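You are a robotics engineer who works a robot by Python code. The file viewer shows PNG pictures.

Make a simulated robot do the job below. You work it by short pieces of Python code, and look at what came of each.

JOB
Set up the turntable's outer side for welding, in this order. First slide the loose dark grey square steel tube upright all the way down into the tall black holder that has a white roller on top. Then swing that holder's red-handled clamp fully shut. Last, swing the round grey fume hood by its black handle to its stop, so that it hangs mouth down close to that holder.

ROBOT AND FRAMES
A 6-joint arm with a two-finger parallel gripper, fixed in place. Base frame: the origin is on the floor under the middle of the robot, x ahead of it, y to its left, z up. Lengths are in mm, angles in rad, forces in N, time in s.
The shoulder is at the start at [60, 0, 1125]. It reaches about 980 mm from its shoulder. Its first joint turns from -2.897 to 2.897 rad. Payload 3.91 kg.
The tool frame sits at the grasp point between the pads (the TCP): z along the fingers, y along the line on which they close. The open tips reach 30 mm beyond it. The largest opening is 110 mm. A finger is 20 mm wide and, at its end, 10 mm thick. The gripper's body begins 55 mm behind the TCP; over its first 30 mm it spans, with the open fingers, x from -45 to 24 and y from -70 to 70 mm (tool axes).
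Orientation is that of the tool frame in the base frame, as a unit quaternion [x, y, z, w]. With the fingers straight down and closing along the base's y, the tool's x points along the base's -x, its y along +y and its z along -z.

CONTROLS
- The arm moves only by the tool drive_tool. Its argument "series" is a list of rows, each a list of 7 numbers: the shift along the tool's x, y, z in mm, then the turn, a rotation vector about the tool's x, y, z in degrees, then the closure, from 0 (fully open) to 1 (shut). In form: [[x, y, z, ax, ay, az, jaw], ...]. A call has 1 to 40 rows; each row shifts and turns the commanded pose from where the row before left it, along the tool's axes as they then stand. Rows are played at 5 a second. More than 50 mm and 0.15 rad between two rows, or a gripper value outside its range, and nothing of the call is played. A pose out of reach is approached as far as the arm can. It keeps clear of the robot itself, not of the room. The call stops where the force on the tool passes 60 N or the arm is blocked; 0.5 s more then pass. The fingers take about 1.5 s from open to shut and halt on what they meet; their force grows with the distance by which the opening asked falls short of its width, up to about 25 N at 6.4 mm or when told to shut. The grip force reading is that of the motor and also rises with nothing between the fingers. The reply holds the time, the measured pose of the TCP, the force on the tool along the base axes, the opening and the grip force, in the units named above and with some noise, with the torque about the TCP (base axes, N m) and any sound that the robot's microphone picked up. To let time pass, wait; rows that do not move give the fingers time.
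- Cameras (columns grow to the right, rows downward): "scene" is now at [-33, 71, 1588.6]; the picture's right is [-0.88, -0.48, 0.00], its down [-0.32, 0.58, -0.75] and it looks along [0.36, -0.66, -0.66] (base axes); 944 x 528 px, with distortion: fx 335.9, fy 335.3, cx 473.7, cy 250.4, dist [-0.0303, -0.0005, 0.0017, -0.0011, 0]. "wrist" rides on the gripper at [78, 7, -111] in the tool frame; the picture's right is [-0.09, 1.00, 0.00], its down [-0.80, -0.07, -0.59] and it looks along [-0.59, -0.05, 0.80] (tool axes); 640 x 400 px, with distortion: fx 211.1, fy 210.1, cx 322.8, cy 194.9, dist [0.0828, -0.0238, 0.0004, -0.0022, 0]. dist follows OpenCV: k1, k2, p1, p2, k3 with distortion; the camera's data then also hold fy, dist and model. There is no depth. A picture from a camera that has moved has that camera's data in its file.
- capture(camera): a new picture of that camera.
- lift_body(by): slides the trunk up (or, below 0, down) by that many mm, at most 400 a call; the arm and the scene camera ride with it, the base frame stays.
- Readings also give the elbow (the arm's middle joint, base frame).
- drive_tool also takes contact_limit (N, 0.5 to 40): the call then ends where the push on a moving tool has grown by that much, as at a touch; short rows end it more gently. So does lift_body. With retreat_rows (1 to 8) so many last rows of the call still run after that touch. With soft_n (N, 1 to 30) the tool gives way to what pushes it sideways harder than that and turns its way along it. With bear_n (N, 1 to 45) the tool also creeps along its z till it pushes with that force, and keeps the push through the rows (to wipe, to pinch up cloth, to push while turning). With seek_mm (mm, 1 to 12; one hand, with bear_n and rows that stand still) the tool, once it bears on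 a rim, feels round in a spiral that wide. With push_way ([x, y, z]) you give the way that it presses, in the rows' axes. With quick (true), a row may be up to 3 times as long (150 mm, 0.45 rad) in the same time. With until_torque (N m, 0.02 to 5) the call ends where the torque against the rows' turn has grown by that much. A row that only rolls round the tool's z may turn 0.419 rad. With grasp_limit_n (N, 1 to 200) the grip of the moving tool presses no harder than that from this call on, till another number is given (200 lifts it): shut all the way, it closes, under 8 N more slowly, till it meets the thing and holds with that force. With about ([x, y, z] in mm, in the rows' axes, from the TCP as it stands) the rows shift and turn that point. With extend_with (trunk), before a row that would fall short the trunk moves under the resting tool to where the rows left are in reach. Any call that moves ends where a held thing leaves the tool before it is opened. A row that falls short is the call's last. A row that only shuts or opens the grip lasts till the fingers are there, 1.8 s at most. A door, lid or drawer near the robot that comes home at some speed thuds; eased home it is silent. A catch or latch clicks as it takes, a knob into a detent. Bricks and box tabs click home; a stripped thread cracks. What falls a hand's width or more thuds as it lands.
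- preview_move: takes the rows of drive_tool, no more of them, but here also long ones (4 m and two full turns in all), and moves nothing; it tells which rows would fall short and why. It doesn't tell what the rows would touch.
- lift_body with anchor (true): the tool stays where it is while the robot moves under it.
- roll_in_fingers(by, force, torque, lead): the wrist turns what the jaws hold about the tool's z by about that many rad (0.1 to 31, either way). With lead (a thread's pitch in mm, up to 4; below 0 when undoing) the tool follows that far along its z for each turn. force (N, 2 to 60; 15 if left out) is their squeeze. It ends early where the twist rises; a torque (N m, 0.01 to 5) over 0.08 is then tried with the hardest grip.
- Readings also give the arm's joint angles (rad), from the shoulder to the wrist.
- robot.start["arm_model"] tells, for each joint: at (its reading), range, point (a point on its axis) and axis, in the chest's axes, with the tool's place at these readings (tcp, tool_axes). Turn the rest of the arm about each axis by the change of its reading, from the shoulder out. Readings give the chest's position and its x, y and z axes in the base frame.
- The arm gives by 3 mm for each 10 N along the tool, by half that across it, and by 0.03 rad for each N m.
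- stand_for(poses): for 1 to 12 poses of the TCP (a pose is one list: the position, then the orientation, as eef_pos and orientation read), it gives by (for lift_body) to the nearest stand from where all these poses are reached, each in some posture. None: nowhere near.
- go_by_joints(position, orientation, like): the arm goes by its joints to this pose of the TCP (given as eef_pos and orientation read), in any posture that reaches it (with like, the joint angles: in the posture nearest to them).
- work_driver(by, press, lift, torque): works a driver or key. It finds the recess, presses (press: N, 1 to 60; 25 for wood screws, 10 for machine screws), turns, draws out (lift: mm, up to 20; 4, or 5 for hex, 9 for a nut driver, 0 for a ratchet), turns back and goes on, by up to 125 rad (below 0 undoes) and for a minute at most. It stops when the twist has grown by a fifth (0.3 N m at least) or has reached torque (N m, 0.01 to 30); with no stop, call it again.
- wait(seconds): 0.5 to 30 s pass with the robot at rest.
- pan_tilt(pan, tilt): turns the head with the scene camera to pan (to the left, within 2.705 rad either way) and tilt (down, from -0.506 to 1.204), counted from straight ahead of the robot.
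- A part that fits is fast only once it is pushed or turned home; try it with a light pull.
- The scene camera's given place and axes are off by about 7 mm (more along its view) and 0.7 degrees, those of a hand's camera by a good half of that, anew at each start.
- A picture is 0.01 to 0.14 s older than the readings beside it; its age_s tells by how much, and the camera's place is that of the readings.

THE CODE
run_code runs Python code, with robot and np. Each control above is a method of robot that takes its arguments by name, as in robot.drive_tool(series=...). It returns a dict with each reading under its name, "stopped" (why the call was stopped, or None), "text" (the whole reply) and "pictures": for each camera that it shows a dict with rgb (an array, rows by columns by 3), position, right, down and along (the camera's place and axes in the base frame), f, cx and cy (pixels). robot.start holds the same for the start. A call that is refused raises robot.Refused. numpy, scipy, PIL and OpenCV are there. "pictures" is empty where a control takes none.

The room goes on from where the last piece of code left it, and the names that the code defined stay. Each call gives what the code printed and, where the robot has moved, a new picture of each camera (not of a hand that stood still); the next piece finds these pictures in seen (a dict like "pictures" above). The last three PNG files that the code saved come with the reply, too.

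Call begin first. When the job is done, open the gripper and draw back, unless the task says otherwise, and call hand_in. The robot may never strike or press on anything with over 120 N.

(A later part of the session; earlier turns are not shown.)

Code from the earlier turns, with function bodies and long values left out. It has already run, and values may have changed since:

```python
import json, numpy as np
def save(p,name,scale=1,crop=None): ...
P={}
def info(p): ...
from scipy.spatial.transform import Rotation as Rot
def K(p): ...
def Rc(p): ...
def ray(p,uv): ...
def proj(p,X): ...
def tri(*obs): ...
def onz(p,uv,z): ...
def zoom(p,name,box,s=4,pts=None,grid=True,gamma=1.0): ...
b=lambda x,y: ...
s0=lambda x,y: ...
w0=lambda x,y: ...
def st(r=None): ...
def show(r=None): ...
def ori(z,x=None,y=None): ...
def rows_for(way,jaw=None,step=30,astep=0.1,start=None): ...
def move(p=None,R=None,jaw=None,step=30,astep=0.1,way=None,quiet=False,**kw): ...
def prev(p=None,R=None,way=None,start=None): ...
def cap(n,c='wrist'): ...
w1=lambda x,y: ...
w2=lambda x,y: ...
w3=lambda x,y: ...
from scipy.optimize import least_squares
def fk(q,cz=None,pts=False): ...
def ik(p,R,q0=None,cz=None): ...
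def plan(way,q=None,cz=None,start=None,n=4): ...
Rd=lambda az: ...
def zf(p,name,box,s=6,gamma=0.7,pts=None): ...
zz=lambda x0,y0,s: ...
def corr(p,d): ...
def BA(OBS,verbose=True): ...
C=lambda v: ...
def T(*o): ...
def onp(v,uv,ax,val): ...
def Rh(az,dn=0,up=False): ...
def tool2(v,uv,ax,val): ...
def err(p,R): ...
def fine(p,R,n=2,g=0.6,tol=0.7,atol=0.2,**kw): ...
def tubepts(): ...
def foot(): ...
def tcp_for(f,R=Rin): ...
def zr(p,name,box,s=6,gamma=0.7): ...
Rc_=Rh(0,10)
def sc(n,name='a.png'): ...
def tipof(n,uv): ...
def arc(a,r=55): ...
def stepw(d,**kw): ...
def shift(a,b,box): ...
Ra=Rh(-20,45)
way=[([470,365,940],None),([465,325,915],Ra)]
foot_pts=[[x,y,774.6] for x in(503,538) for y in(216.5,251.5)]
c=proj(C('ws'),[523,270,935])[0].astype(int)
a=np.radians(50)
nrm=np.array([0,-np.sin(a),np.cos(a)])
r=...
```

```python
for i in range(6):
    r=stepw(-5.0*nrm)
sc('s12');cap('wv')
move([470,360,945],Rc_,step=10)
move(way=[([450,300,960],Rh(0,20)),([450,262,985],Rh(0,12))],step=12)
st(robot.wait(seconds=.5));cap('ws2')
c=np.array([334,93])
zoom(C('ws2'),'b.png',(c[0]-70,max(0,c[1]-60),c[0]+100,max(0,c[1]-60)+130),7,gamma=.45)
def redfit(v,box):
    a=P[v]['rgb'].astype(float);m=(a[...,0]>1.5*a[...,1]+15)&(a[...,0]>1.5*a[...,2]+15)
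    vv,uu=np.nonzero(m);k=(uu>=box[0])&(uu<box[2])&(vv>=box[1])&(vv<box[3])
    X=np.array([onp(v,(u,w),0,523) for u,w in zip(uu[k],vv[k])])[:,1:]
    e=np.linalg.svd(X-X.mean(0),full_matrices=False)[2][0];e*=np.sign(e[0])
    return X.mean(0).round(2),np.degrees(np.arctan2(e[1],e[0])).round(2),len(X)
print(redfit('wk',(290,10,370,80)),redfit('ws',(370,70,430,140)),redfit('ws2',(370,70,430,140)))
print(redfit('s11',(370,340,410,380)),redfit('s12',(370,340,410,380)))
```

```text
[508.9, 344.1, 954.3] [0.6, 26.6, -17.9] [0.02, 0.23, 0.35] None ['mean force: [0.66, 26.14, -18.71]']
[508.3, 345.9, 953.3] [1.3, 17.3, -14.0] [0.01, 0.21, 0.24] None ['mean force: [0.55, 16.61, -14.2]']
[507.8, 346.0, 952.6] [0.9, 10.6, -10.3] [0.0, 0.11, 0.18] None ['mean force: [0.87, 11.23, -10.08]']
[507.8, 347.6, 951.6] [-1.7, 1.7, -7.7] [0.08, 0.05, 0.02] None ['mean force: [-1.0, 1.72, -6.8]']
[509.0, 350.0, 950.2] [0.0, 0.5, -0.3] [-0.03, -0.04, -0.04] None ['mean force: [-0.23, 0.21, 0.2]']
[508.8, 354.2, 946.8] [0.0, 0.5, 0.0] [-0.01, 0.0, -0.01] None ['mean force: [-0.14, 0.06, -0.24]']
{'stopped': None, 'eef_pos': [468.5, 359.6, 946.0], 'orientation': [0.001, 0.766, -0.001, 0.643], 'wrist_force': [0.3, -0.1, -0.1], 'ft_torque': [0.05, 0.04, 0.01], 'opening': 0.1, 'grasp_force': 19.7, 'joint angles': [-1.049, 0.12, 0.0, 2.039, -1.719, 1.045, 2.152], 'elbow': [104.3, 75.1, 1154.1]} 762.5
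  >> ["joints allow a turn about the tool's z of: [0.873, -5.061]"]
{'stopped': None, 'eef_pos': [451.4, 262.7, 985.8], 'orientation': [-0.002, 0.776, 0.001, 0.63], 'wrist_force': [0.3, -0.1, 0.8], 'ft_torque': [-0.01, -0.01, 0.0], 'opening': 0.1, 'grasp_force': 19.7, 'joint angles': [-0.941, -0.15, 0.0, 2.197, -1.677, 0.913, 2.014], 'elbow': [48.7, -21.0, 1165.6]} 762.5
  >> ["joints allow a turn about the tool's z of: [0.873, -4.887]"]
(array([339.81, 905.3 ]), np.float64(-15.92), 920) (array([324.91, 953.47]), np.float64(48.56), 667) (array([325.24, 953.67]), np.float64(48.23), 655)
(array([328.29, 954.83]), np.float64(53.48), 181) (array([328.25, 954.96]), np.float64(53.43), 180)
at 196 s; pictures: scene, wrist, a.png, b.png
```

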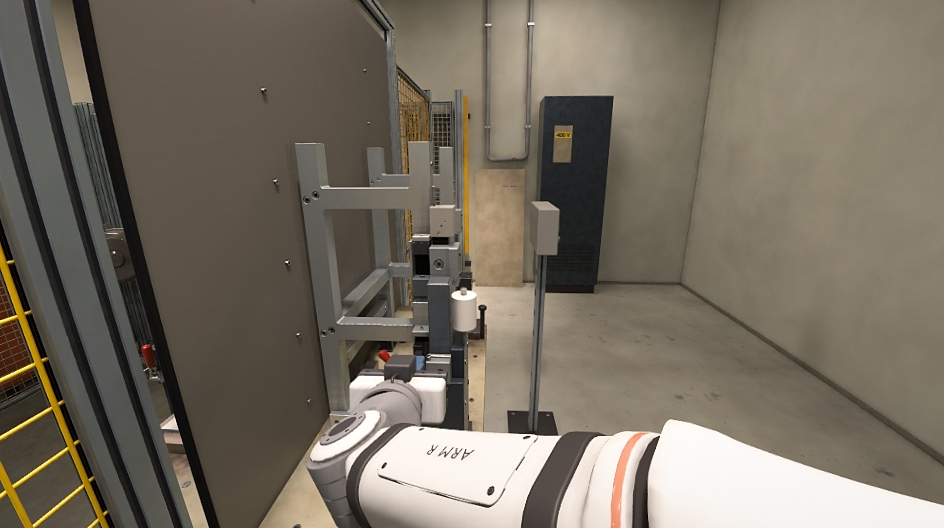

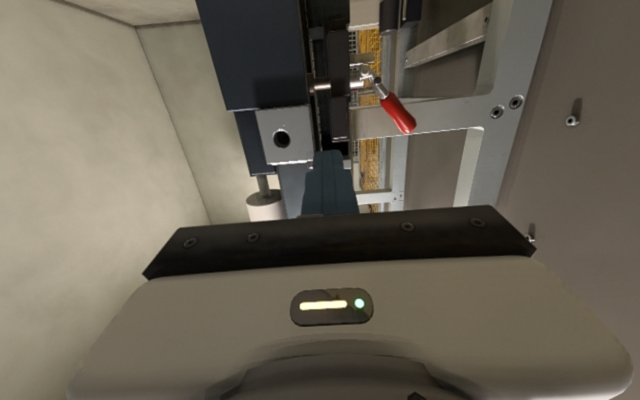

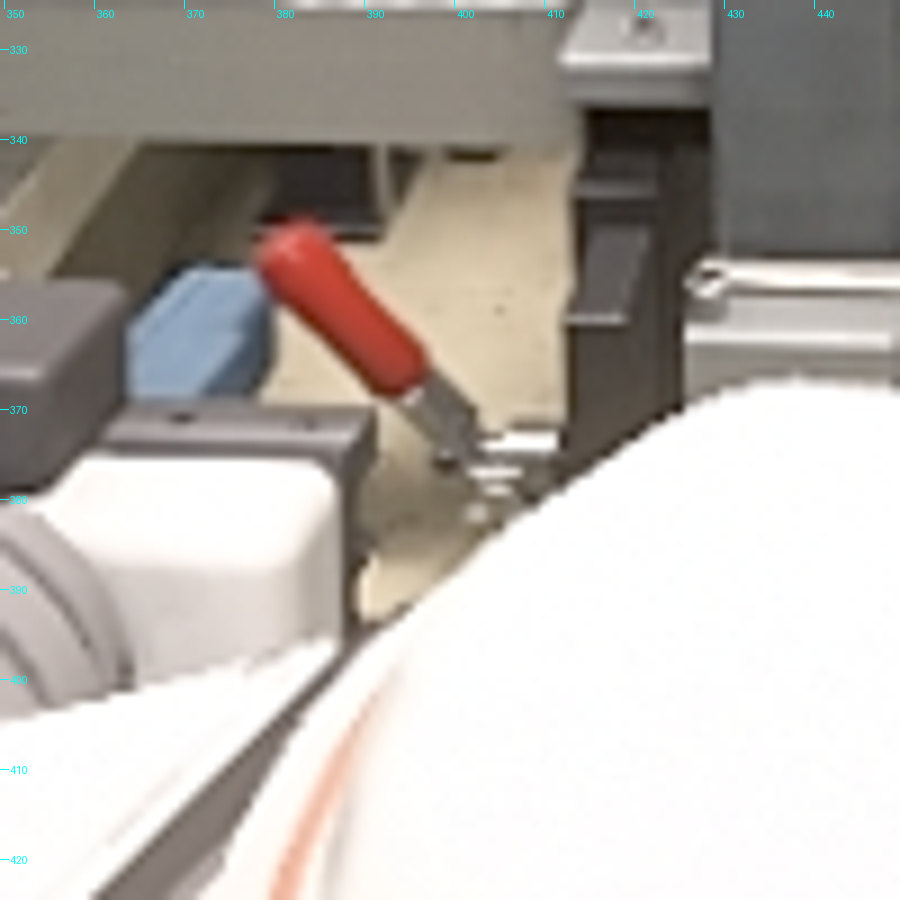

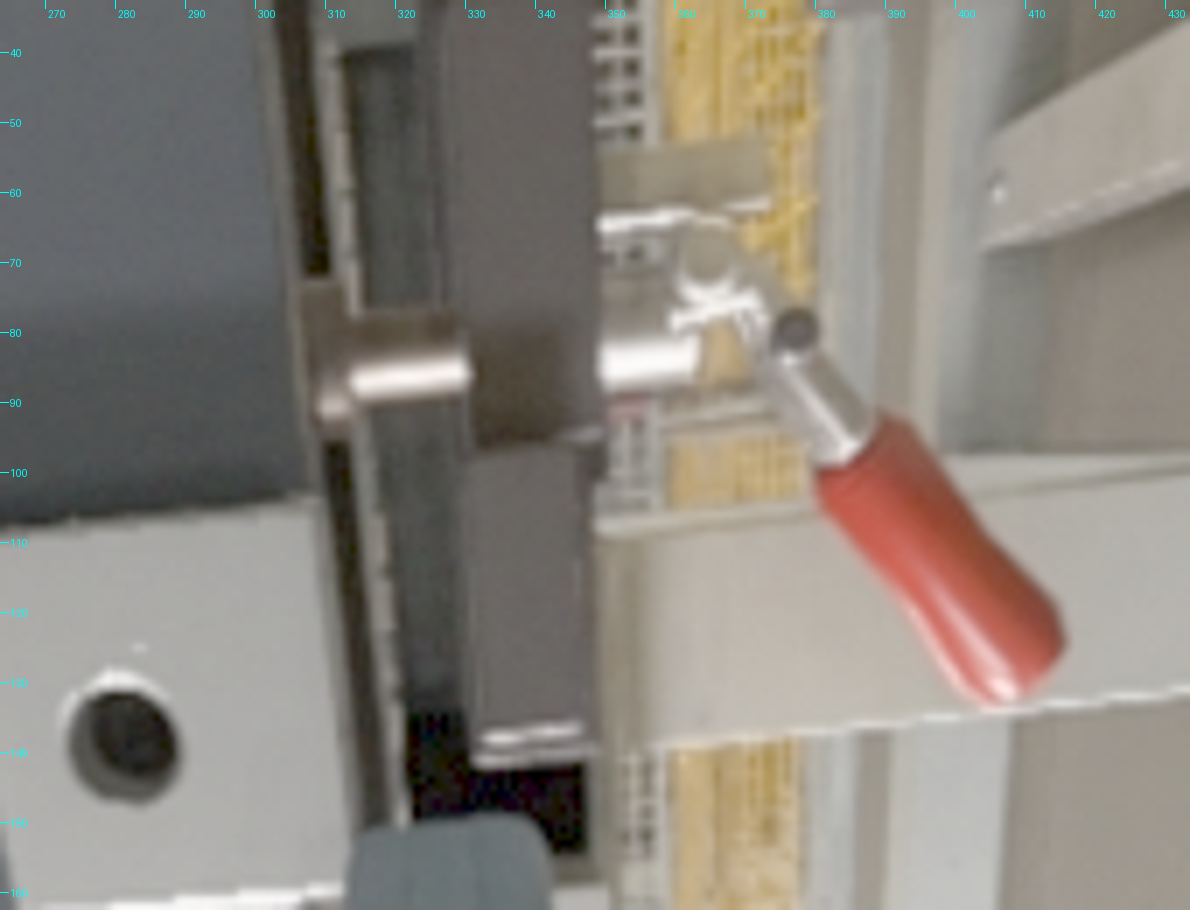

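```python
way=[([420,250,1060],Rh(0,25)),([420,60,1100],Rh(0,60)),([450,-150,1050],Rh(-20,70))]
plan(way,n=6);prev(way=way)
move(way=way,step=25)
robot.pan_tilt(pan=0.05,tilt=0.25);cap('s13','scene');zoom(P['s13'],'c.png',(350,250,500,480),4,gamma=.7)
robot.pan_tilt(pan=-1.45,tilt=-0.45);cap('h1','scene');save(P['h1'],'a.png',1.5)
robot.pan_tilt(pan=-1.1,tilt=-0.1);cap('h2','scene');zoom(P['h2'],'b.png',(400,130,600,290),6,gamma=.7)
```

```text
[ 420.  250. 1060.] q [-0.962 -0.262  1.967 -1.132  0.964  1.427] err 0.0 elbow [  22.  -55. 1159.] wrist [ 234.  250. 1147.]
[ 420.   60. 1100.] q [-0.229 -0.312  1.648 -0.118  1.294  0.232] err 0.0 elbow [ -25.  -20. 1155.] wrist [ 317.   60. 1278.]
[ 450. -150. 1050.] q [ 0.371 -0.133  1.593  0.008  1.333 -0.022] err 0.0 elbow [  45.    6. 1164.] wrist [ 384. -126. 1243.]
every row is in reach
{'stopped': None, 'eef_pos': [451.3, -152.9, 1049.1], 'orientation': [0.17, 0.97, -0.029, 0.17], 'wrist_force': [0.4, 0.7, -0.7], 'ft_torque': [0.0, -0.02, -0.01], 'opening': 0.1, 'grasp_force': 20.1, 'joint angles': [0.377, -0.127, 0.0, 1.59, 0.01, 1.332, -0.031], 'elbow': [49.5, 2.6, 1163.8]} 762.5
  >> ["joints allow a turn about the tool's z of: [2.967, -2.967]"]
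at 205 s; pictures: scene, wrist, c.png, a.png, b.png
```

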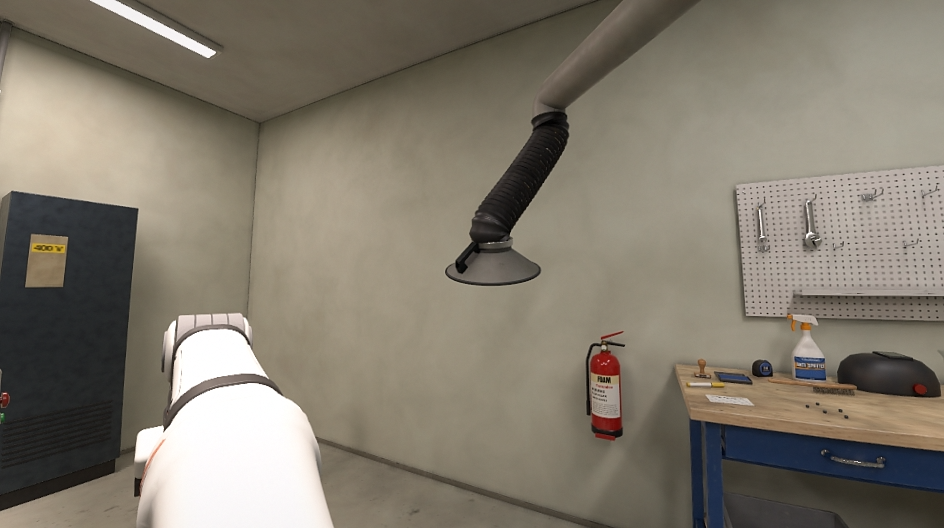

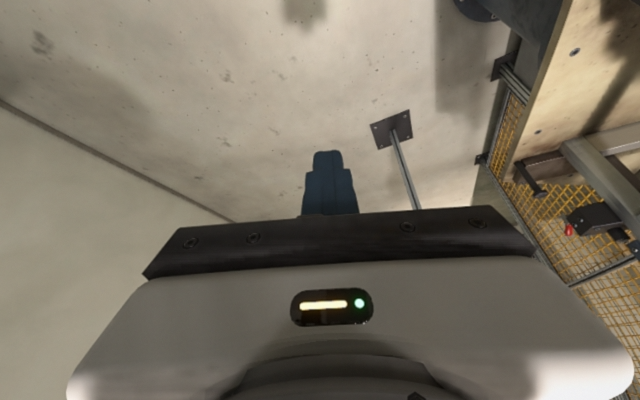

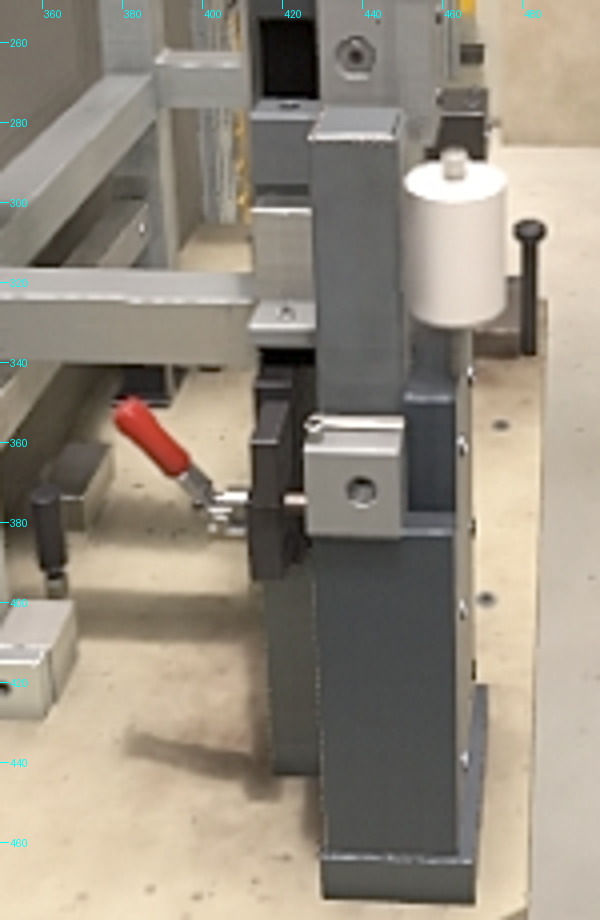

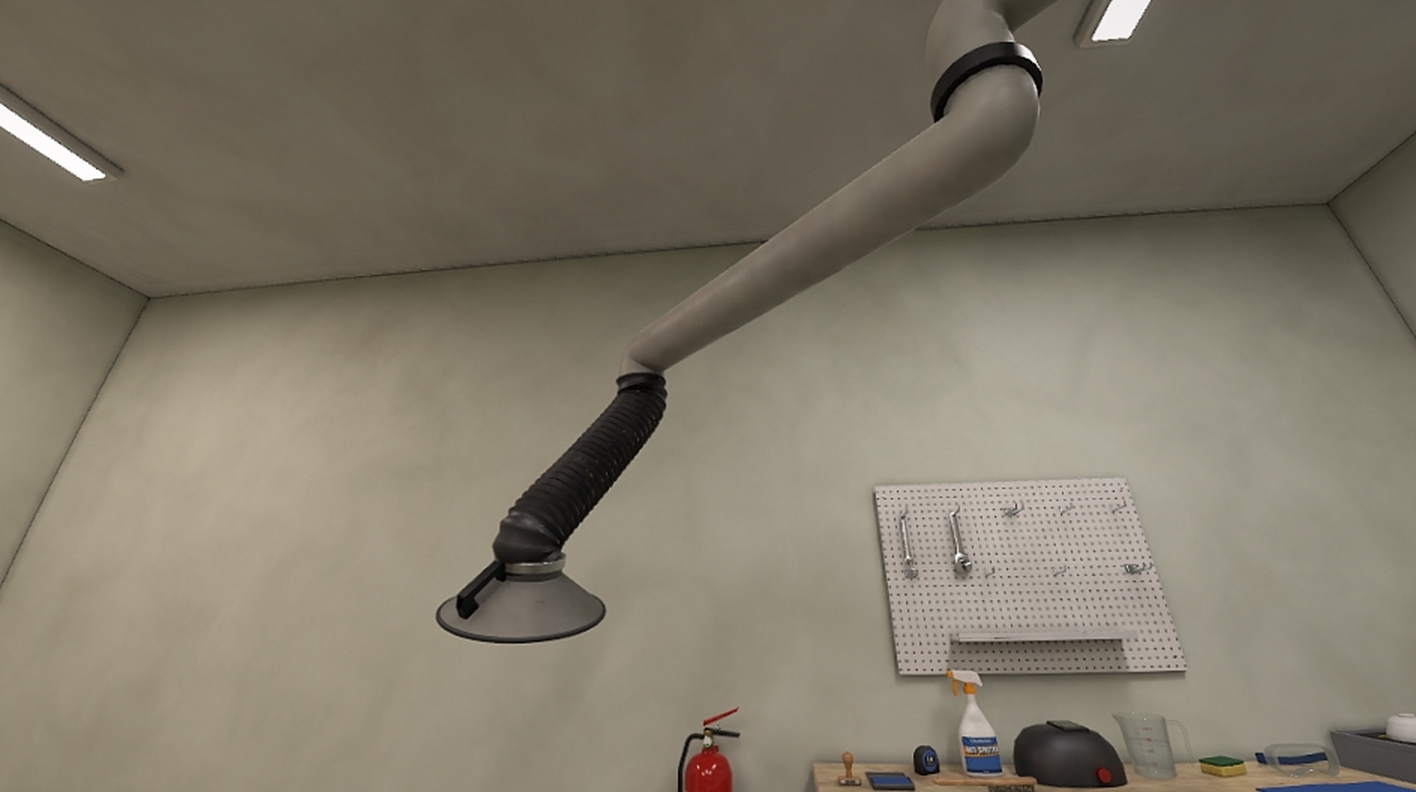

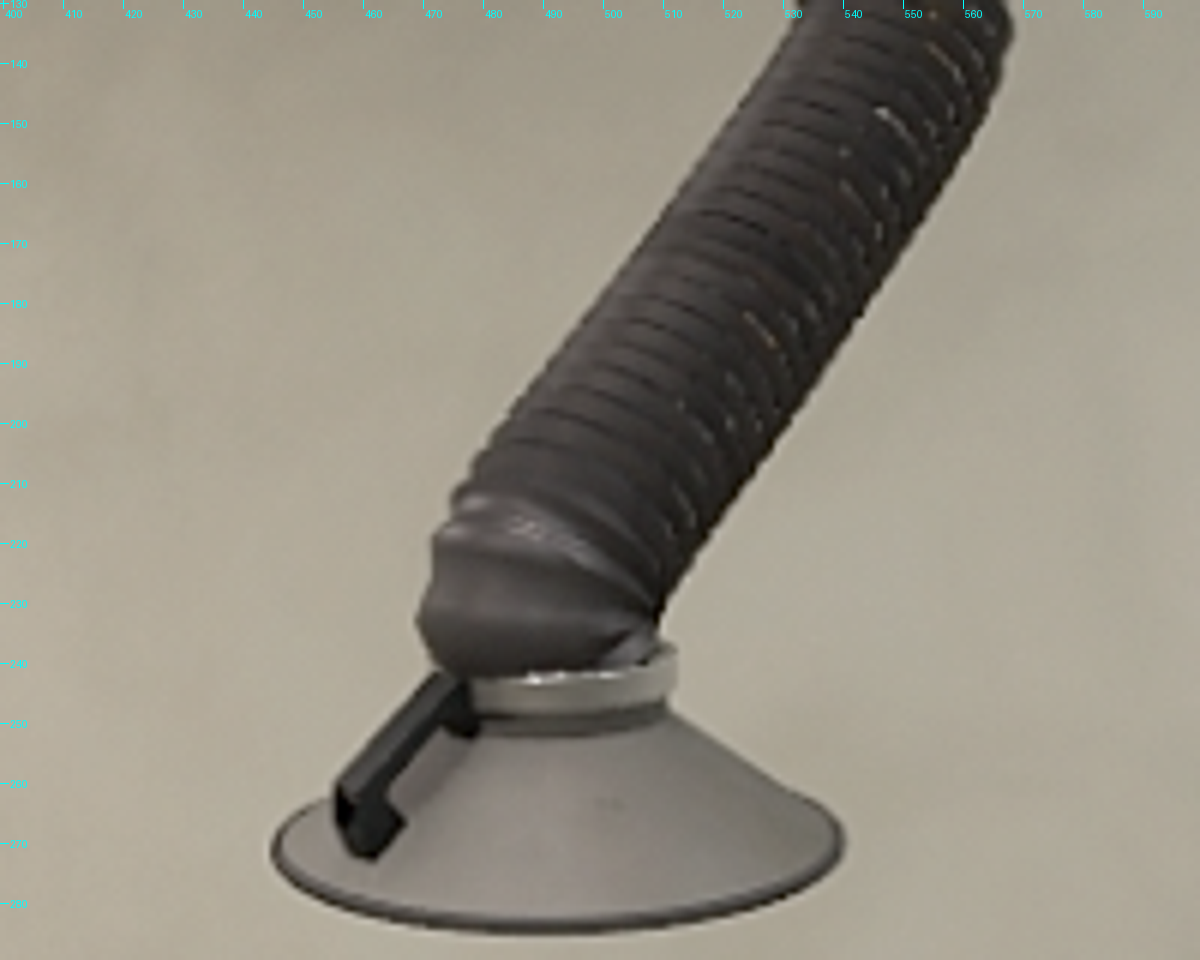

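```python
robot.pan_tilt(pan=-2.1,tilt=-0.5);cap('h3','scene');save(P['h3'],'a.png',1.5)
print(info(P['h3']),info(P['h1']))
d15=lambda x,y:((x+.5)/1.5-.5,(y+.5)/1.5-.5)
h2=zz(400,130,6)
print('ring',T(('d',d15(1018,78)),('h1',d15(986,82))))
print('hose top',T(('d',d15(544,303)),('h1',d15(641,381)),('c',d15(1298,275))))
print('handle low',T(('d',d15(376,594)),('h1',d15(466,607)),('c',d15(1070,596)),('h2',h2(362,830))))
print('handle up',T(('d',d15(404,547)),('h1',d15(499,568)),('c',d15(1098,553)),('h2',h2(452,690))))
print('mouth',T(('d',d15(435,574)),('h1',d15(521,611)),('c',d15(1146,598)),('h2',h2(558,845))))
zoom(P['d'],'b.png',(600,0,760,140),7,gamma=.6);zoom(P['h1'],'c.png',(580,0,740,140),7,gamma=.6)
```

```text
{'position': [-114.0, 85.8, 1341.2], 'right': [-0.863, 0.505, 0.0], 'down': [-0.241, -0.412, -0.879], 'along': [-0.444, -0.758, 0.478], 'f': 335.9, 'cx': 473.7, 'cy': 250.4, 'fy': 335.3, 'dist': [-0.03, -0.0, 0.002, -0.001, 0.0], 'model': None, 'age_s': 0.029, 'rgb': None} {'position': [-67.1, 72.9, 1337.4], 'right': [-0.993, -0.12, 0.0], 'down': [0.052, -0.43, -0.901], 'along': [0.108, -0.895, 0.434], 'f': 335.9, 'cx': 473.7, 'cy': 250.4, 'fy': 335.3, 'dist': [-0.03, -0.0, 0.002, -0.001, 0.0], 'model': None, 'age_s': 0.043, 'rgb': None}
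ring (array([-343.1, -337.2, 1903. ]), [[2.5, -0.6], [-1.6, 0.9]])
hose top (array([ 195.3, -870.7, 1792.2]), [[0.6, 0.5], [0.4, -0.3], [-2.0, -0.0]])
handle low (array([ 378.4, -670.2, 1348.4]), [[-0.4, 0.1], [-0.2, 0.0], [-1.1, -0.1], [1.2, -0.1]])
handle up (array([ 356.4, -704.4, 1407.1]), [[-0.1, -1.0], [-0.1, -1.2], [0.3, 1.2], [0.2, 0.9]])
mouth (array([ 327.6, -751.2, 1345.9]), [[2.8, -0.0], [2.0, -0.6], [-6.5, -0.1], [0.2, -0.8]])
at 207 s; pictures: scene, wrist, a.png, b.png, c.png
```

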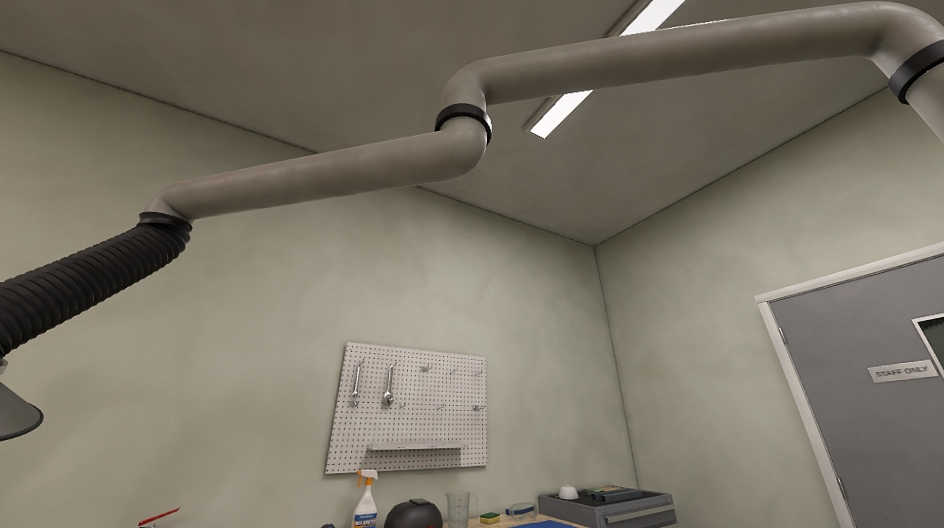

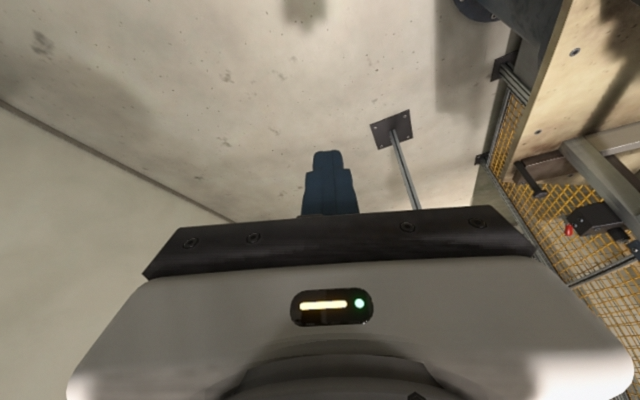

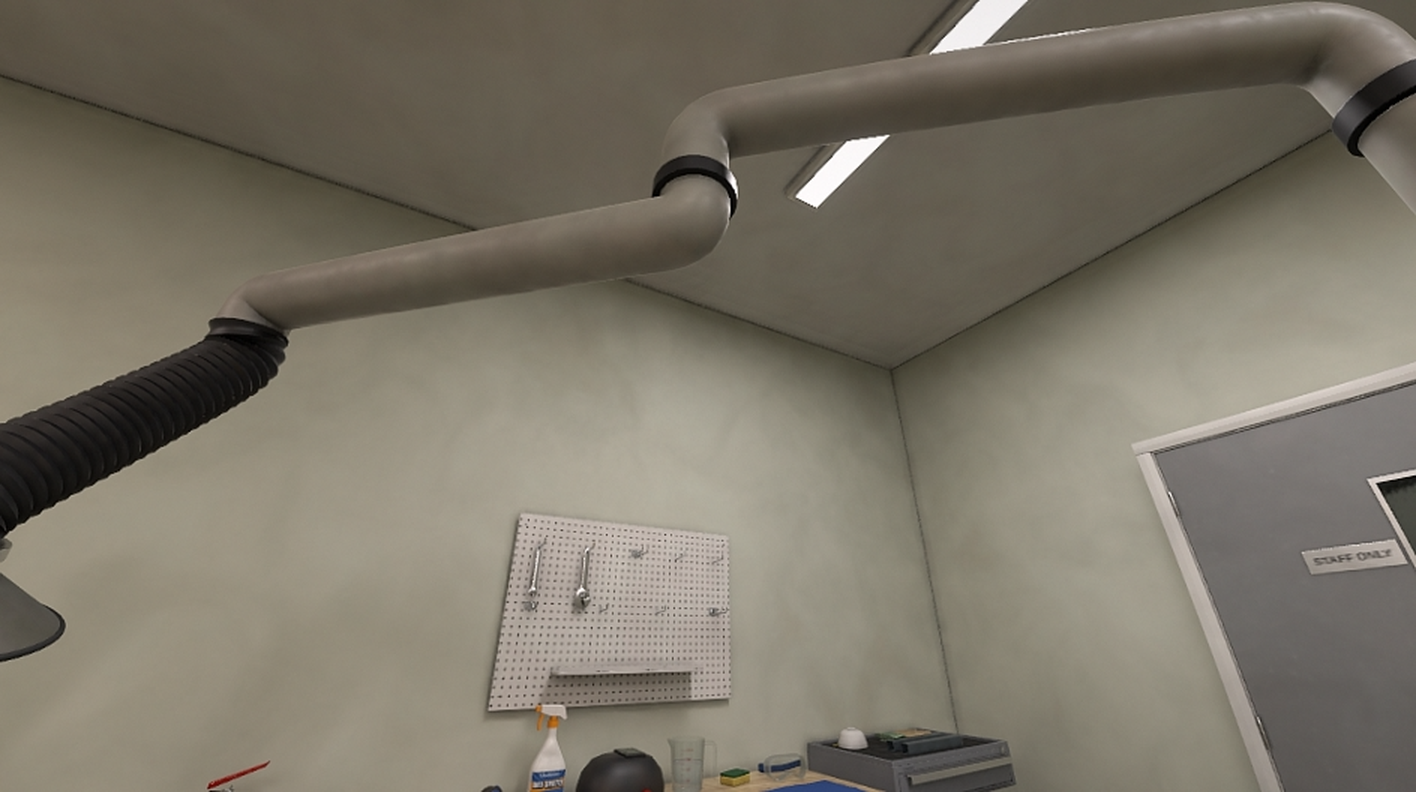

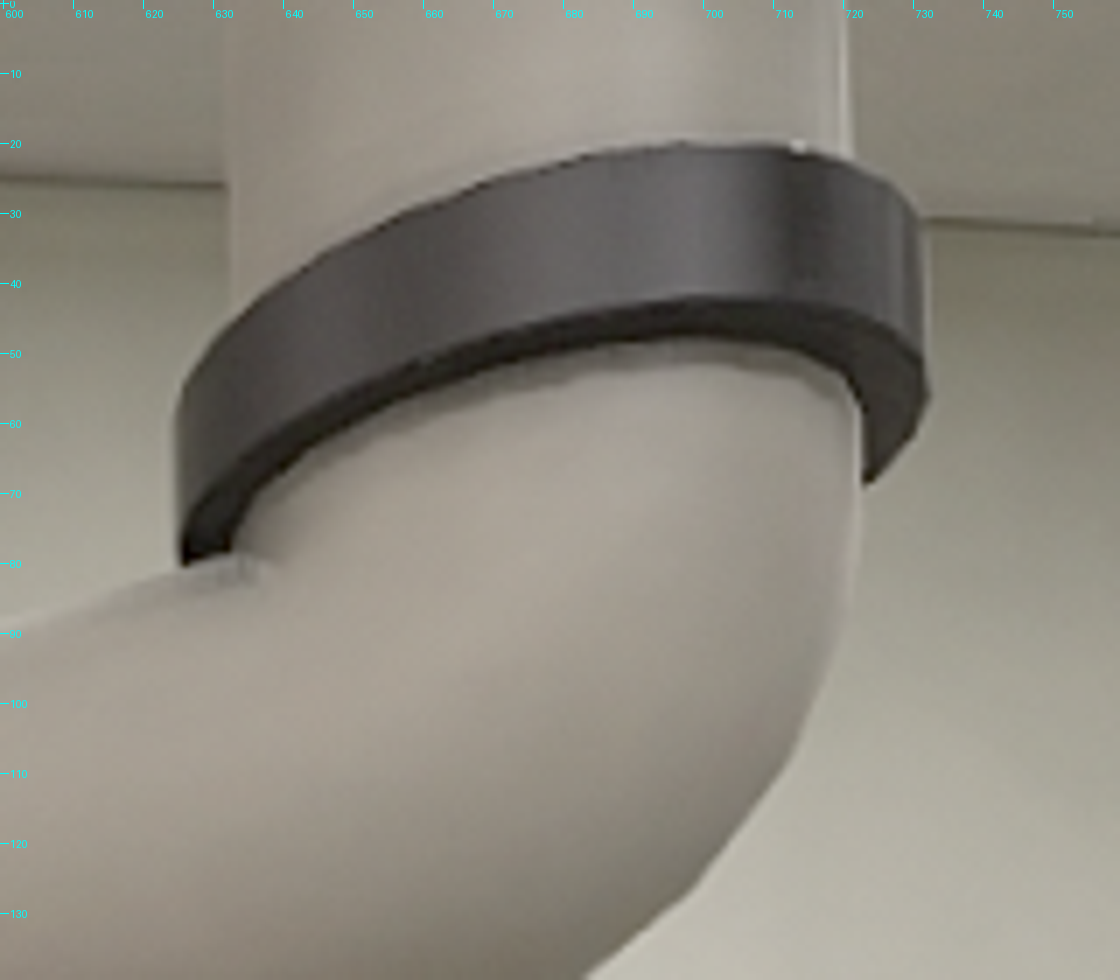

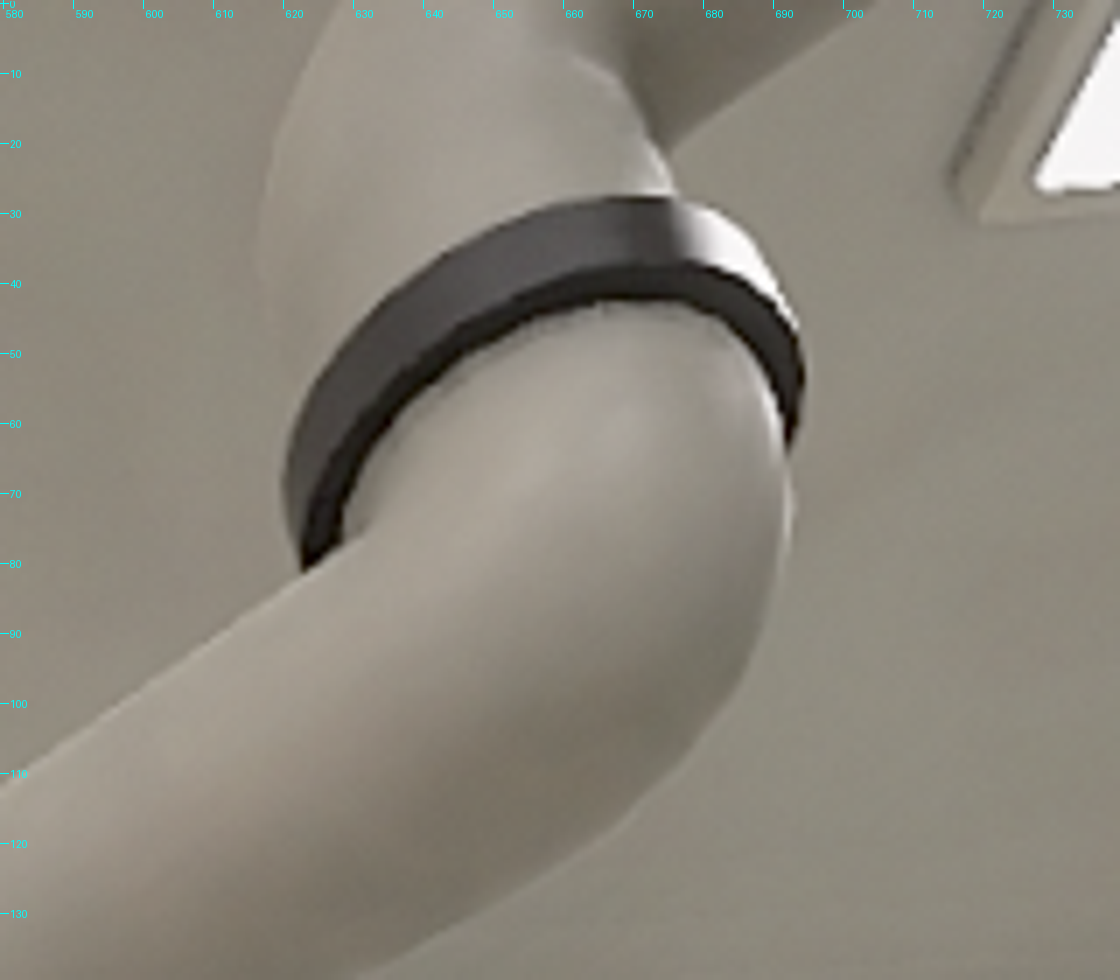

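```python
dz=zz(600,0,7);h1z=zz(580,0,7)
def fitcircle(obs,c0,n0,r0,fixn=False):
    def f(x):
        c=x[:3];n=np.array(n0,float) if fixn else Rot.from_rotvec([x[4],x[5],0]).apply(n0);n/=np.linalg.norm(n)
        e1=np.cross(n,[1,0,0]);e1/=np.linalg.norm(e1);e2=np.cross(n,e1);t=np.linspace(0,2*np.pi,721)
        X=c+x[3]*(np.outer(np.cos(t),e1)+np.outer(np.sin(t),e2));r=[]
        for v,pts in obs:
            U=proj(C(v),X)
            for q in pts:
                A=U[:-1];B=U[1:]-A;s=np.clip(((q-A)*B).sum(1)/(B*B).sum(1),0,1);D=A+s[:,None]*B-q;i=np.argmin((D*D).sum(1))
                r.append((B[i,0]*D[i,1]-B[i,1]*D[i,0])/np.linalg.norm(B[i]))
        return np.r_[r,x[4:]*1e-3]
    s=least_squares(f,np.r_[c0,r0,0,0],x_scale=[10,10,10,5,.05,.05],diff_step=None)
    n=np.array(n0,float) if fixn else Rot.from_rotvec([s.x[4],s.x[5],0]).apply(n0)
    print('c',s.x[:3].round(1),'r',s.x[3].round(1),'n',(n/np.linalg.norm(n)).round(3),'rms',np.sqrt(np.mean(s.fun**2)).round(2));return s.x[:3],s.x[3],n/np.linalg.norm(n)
ob=[('d',[np.array(dz(*q)) for q in[(181,545),(260,455),(400,372),(560,315),(710,296),(850,312),(928,385),(868,484)]]),
    ('h1',[np.array(h1z(*q)) for q in[(301,555),(340,440),(440,340),(560,277),(650,262),(750,285),(806,380),(790,448)]])]
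RING=fitcircle(ob,[-343,-337,1890],[0,0,1],58,True)
fitcircle(ob,[-343,-337,1890],[0,0,1],58)
ob=[('h2',[np.array(h2(*q)) for q in[(274,848),(310,890),(420,922),(550,930),(700,916),(810,878),(842,840),(810,800),(310,808)]]),
    ('d',[np.array(d15(*q)) for q in[(347,592),(360,615),(410,627),(470,613),(515,582),(523,556),(500,527),(375,548)]]),
    ('c',[np.array(d15(*q)) for q in[(1033,575),(1060,617),(1120,648),(1190,660),(1245,647),(1257,620),(1220,568),(1060,542)]])]
RIM=fitcircle(ob,[327,-751,1345],[0,.3,1],125)
robot.pan_tilt(pan=-2.7,tilt=-0.3);cap('h4','scene')
```

```text
c [-348.3 -355.4 1889.4] r 59.1 n [0. 0. 1.] rms 0.5
c [-348.2 -356.1 1888.9] r 59.6 n [ 0.017 -0.019  1.   ] rms 0.43
c [ 338.5 -776.4 1350. ] r 128.5 n [-0.118  0.313  0.942] rms 0.53
at 208 s; pictures: scene, wrist
```

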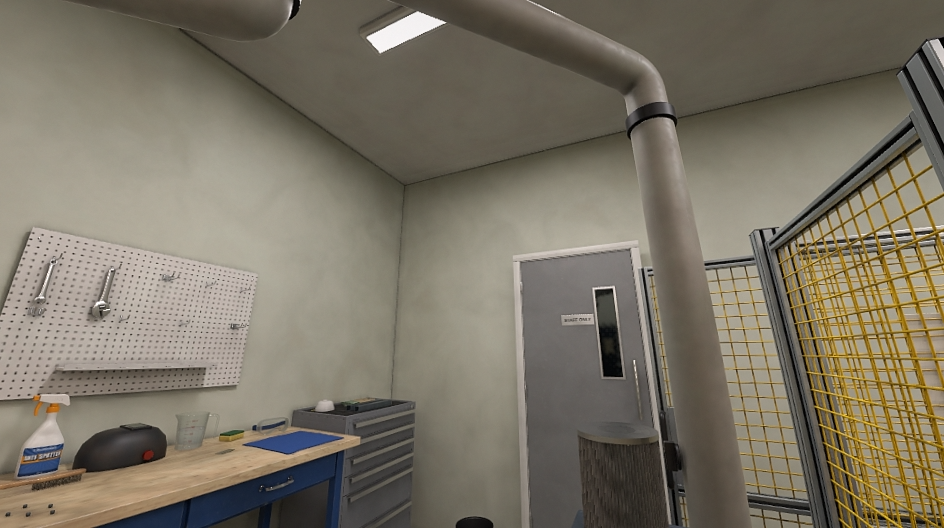

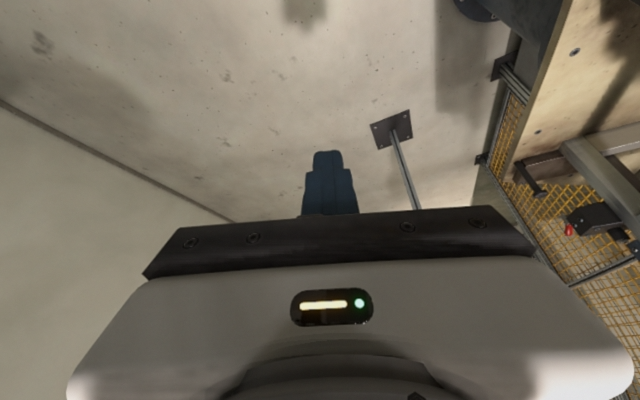

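```python
o,d1=ray(P['h4'],(626.5,125));_,d2=ray(P['h4'],(676,115));ang=np.arccos(d1@d2);dm=(d1+d2)/np.linalg.norm(d1+d2)
print('rear ring',(o+dm*59/np.sin(ang/2)).round())
HM=np.array([367,-687,1378.]);ua=lambda a:np.array([np.cos(np.radians(a)),np.sin(np.radians(a)),0])
PA=np.array([-348,-355,0.]);PB=(o+dm*59/np.sin(ang/2))*[1,1,0]
def sw(pv,deg,p,R):
    Z=Rot.from_euler('z',deg,degrees=True);return pv+Z.apply(p-pv),Z*R
for cz in [760,850]:
  for dn in [0]:
    print('cz',cz)
    q=ik(HM,Rh(-115,dn),[1,0.7,0,0.5,1,1,0],cz)[0]
    plan([sw(PA,a,HM,Rh(-115,dn)) for a in range(0,80,10)],q=q,cz=cz,start=(HM,Rh(-115,dn)),n=2)
    plan([sw(PB,a,HM,Rh(-115,dn)) for a in range(0,45,10)],q=q,cz=cz,start=(HM,Rh(-115,dn)),n=2)
```

```text
rear ring [-1016.   222.  1913.]
cz 760
[ 367. -687. 1378.] q [ 0.943  0.717  0.196 -1.278  0.909  0.865] err 84.5 elbow [ 231. -236. 1037.] wrist [ 389. -454. 1293.]
[ 413.78873839 -557.79772697 1378.        ] q [ 0.739  0.631  0.196 -1.247  1.106  0.773] err 57.7 elbow [ 257. -180. 1061.] wrist [ 439. -346. 1339.]
[ 437.43091145 -422.43354762 1378.        ] q [ 0.503  0.614  0.035 -1.233  1.339  0.607] err 12.4 elbow [ 289. -126. 1065.] wrist [ 458. -219. 1383.]
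[ 437.20816371 -285.02043406 1378.        ] q [ 0.215  0.52   0.035 -1.31   1.543  0.534] err 36.3 elbow [ 286.  -49. 1089.] wrist [ 445.  -84. 1423.]
[ 413.12726325 -149.73361419 1378.        ] q [-0.152  0.441  0.035 -1.47   1.726  0.474] err 57.8 elbow [ 263.   31. 1106.] wrist [ 397.   52. 1452.]
[ 365.91989604  -20.68370959 1378.        ] q [-0.613  0.399  0.035 -1.727  1.88   0.429] err 67.2 elbow [ 216.  109. 1114.] wrist [ 315.  179. 1466.]
[ 297.02043406   98.20816371 1378.        ] q [-1.108  0.415  0.035 -2.021  1.996  0.403] err 67.7 elbow [ 147.  175. 1111.] wrist [ 204.  289. 1461.]
[ 208.52235258  203.32953628 1378.        ] q [-1.53   0.484  0.035 -2.243  2.007  0.399] err 57.5 elbow [  69.  219. 1097.] wrist [  75.  370. 1437.]
[ 367. -687. 1378.] q [ 0.943  0.717  0.196 -1.278  0.909  0.865] err 84.5 elbow [ 231. -236. 1037.] wrist [ 389. -454. 1293.]
[ 503.85599464 -433.0076067  1378.        ] q [ 0.451  0.634  0.196 -1.456  1.3    0.824] err 51.7 elbow [ 301. -117. 1060.] wrist [ 523. -225. 1338.]
[ 594.52752297 -159.1091345  1378.        ] q [-0.084  0.637  0.196 -1.701  1.557  0.825] err 39.3 elbow [ 327.   22. 1059.] wrist [ 575.   43. 1336.]
[ 636.25957649  126.37315013 1378.        ] q [-0.551  0.72   0.196 -1.898  1.626  0.855] err 86.2 elbow [ 309.  153. 1036.] wrist [ 539.  294. 1291.]
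[ 627.78414785  414.76501241 1378.        ] q [-0.899  0.829  0.196 -1.999  1.506  0.908] err 168.4 elbow [ 259.  251. 1003.] wrist [ 444.  483. 1227.]
cz 850
[ 367. -687. 1378.] q [ 0.922  0.789  0.196 -1.303  1.041  0.935] err 39.4 elbow [ 248. -247. 1105.] wrist [ 421. -476. 1341.]
[ 413.78873839 -557.79772697 1378.        ] q [ 0.72   0.782  0.035 -1.244  1.277  0.762] err 11.6 elbow [ 292. -204. 1107.] wrist [ 475. -364. 1388.]
[ 437.43091145 -422.43354762 1378.        ] q [ 0.491  0.688  0.035 -1.257  1.501  0.681] err 53.9 elbow [ 310. -134. 1135.] wrist [ 501. -236. 1438.]
[ 437.20816371 -285.02043406 1378.        ] q [ 0.219  0.592  0.035 -1.315  1.711  0.605] err 89.3 elbow [ 308.  -55. 1161.] wrist [ 491.  -96. 1483.]
[ 413.12726325 -149.73361419 1378.        ] q [-0.125  0.507  0.035 -1.446  1.898  0.539] err 114.2 elbow [ 285.   28. 1182.] wrist [ 443.   48. 1518.]
[ 365.91989604  -20.68370959 1378.        ] q [-0.557  0.456  0.035 -1.668  2.007  0.491] err 127.1 elbow [ 238.  111. 1193.] wrist [ 358.  186. 1537.]
[ 297.02043406   98.20816371 1378.        ] q [-1.038  0.463  0.035 -1.942  2.007  0.463] err 133.3 elbow [ 168.  183. 1191.] wrist [ 241.  307. 1534.]
[ 208.52235258  203.32953628 1378.        ] q [-1.478  0.532  0.035 -2.173  2.007  0.459] err 133.7 elbow [  82.  234. 1176.] wrist [  97.  401. 1508.]
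[ 367. -687. 1378.] q [ 0.922  0.789  0.196 -1.303  1.041  0.935] err 39.4 elbow [ 248. -247. 1105.] wrist [ 421. -476. 1341.]
[ 503.85599464 -433.0076067  1378.        ] q [ 0.442  0.545  0.543 -1.487  1.412  1.081] err 6.1 elbow [ 277. -103. 1173.] wrist [ 557. -235. 1378.]
[ 594.52752297 -159.1091345  1378.        ] q [-0.082  0.574  0.49  -1.653  1.718  1.058] err 0.0 elbow [ 308.   20. 1166.] wrist [ 612.   45. 1378.]
[ 636.25957649  126.37315013 1378.        ] q [-0.548  0.797  0.196 -1.852  1.794  0.937] err 44.7 elbow [ 327.  163. 1103.] wrist [ 574.  313. 1336.]
[ 627.78414785  414.76501241 1378.        ] q [-0.904  0.904  0.196 -1.949  1.663  0.988] err 132.3 elbow [ 269.  265. 1068.] wrist [ 462.  511. 1269.]
at 208 s; pictures: none, as the robot has not moved
```

```python
robot.pan_tilt(pan=-0.9,tilt=0.1)
r=robot.lift_body(by=200);st(r);show()
uh=ua(-115)
way=[([480,-250,1300],Rh(-60,45)),(HM-260*uh+[0,0,-10],Rh(-115,0)),(HM-130*uh,Rh(-115,0))]
plan(way,n=8);prev(way=way)
```

```text
{'stopped': None, 'eef_pos': [452.8, -152.3, 1248.8], 'orientation': [0.17, 0.97, -0.03, 0.171], 'wrist_force': [0.2, 0.6, 0.5], 'ft_torque': [0.01, -0.03, 0.0], 'opening': 0.1, 'grasp_force': 19.3, 'joint angles': [0.375, -0.127, 0.0, 1.587, 0.009, 1.333, -0.03], 'elbow': [46.6, 5.5, 1363.2]} 961.5
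[ 480. -250. 1300.] q [ 0.344 -0.079  1.53  -0.538  1.103  0.803] err 0.0 elbow [  66.   -2. 1363.] wrist [ 407. -124. 1445.]
[ 476.88074805 -451.35997537 1368.        ] q [ 0.485  0.433  1.08  -1.568  1.522  1.513] err 0.0 elbow [ 239.  -94. 1309.] wrist [ 564. -266. 1368.]
[ 421.94037403 -569.17998769 1378.        ] q [ 0.707  0.51   0.93  -1.535  1.302  1.435] err 0.0 elbow [ 233. -148. 1292.] wrist [ 509. -383. 1378.]
every row is in reach
at 213 s; pictures: scene, wrist
```

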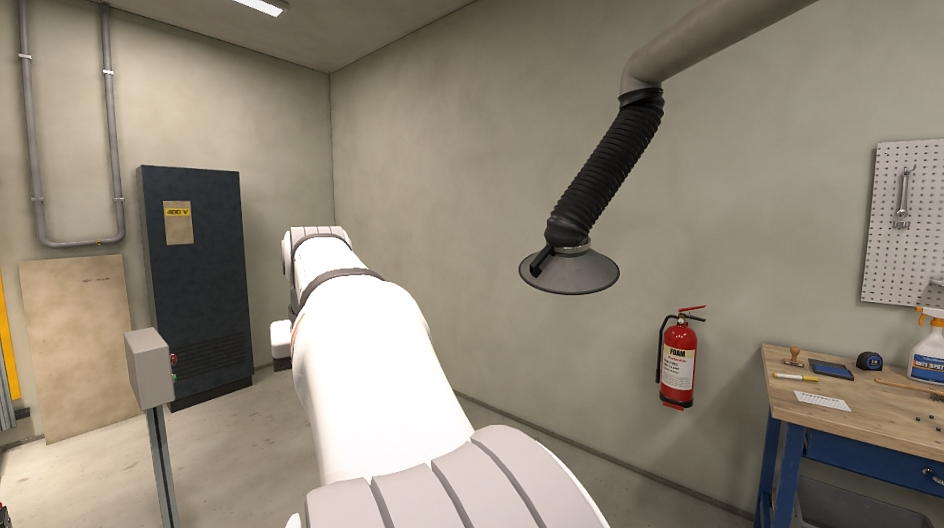

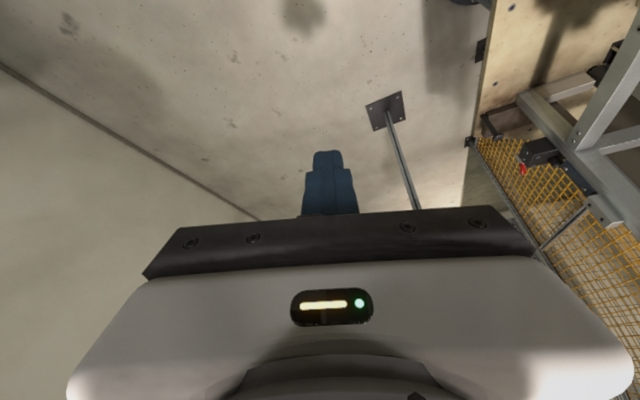

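```python
cap('h5','scene')
move(way=way[:1],jaw=0.2)
move([330,-520,1400],Rh(-80,10));st(robot.wait(seconds=.5));cap('wA')
move([500,-580,1400],Rh(-135,5));st(robot.wait(seconds=.5));cap('wB')
move(HM-130*uh+[0,0,0],Rh(-115,0));st(robot.wait(seconds=.5));cap('wC')
BX={}
for v,n in zip(['wA','wB','wC'],'abc'):
    c=proj(C(v),HM)[0].astype(int);BX[v]=(c[0]-80,max(0,c[1]-70));print(v,BX[v])
    zoom(C(v),n+'.png',(BX[v][0],BX[v][1],BX[v][0]+160,BX[v][1]+140),7,gamma=.55)
```

```text
{'stopped': None, 'eef_pos': [478.4, -250.5, 1299.7], 'orientation': [0.464, 0.8, -0.192, 0.329], 'wrist_force': [0.3, 0.3, 0.0], 'ft_torque': [-0.03, -0.04, 0.05], 'opening': 88.1, 'grasp_force': 0.1, 'joint angles': [0.344, -0.082, 0.0, 1.531, -0.539, 1.108, 0.803], 'elbow': [63.9, -3.8, 1364.1]} 961.5
  >> ["joints allow a turn about the tool's z of: [2.094, -3.665]"]
{'stopped': None, 'eef_pos': [330.0, -517.7, 1404.5], 'orientation': [0.492, 0.586, -0.414, 0.493], 'wrist_force': [0.7, -0.4, -0.5], 'ft_torque': [0.01, -0.01, -0.01], 'opening': 88.1, 'grasp_force': 0.1, 'joint angles': [0.939, -0.014, 0.0, 1.478, -1.023, 0.532, 1.037], 'elbow': [78.1, -25.0, 1361.4]} 961.5
  >> ["joints allow a turn about the tool's z of: [1.92, -4.014]"]
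{'stopped': None, 'eef_pos': [450.4, -562.9, 1398.6], 'orientation': [0.639, 0.383, -0.575, 0.339], 'wrist_force': [-0.2, 1.3, -0.1], 'ft_torque': [0.03, -0.03, -0.01], 'opening': 88.1, 'grasp_force': 0.0, 'joint angles': [0.668, 0.791, 0.0, 0.298, -1.396, 1.475, 1.065], 'elbow': [305.1, -190.1, 1214.5]} 961.5
  >> ['out of reach, approached as far as the arm can: row 8 (row 8: the arm is stretched; short by 18.0 mm and 0.087 rad)', "joints allow a turn about the tool's z of: [1.92, -4.014]"]
{'stopped': None, 'eef_pos': [423.4, -569.0, 1378.4], 'orientation': [0.598, 0.38, -0.597, 0.377], 'wrist_force': [0.9, -0.6, -0.7], 'ft_torque': [0.02, 0.02, 0.0], 'opening': 88.1, 'grasp_force': 0.0, 'joint angles': [0.705, 0.52, 0.0, 0.908, -1.529, 1.312, 1.419], 'elbow': [237.2, -151.7, 1291.8]} 961.5
  >> ["joints allow a turn about the tool's z of: [1.571, -4.363]"]
wA (np.int64(250), np.int64(42))
wB (np.int64(233), np.int64(41))
wC (np.int64(245), np.int64(49))
at 223 s; pictures: scene, wrist, a.png, b.png, c.png
```

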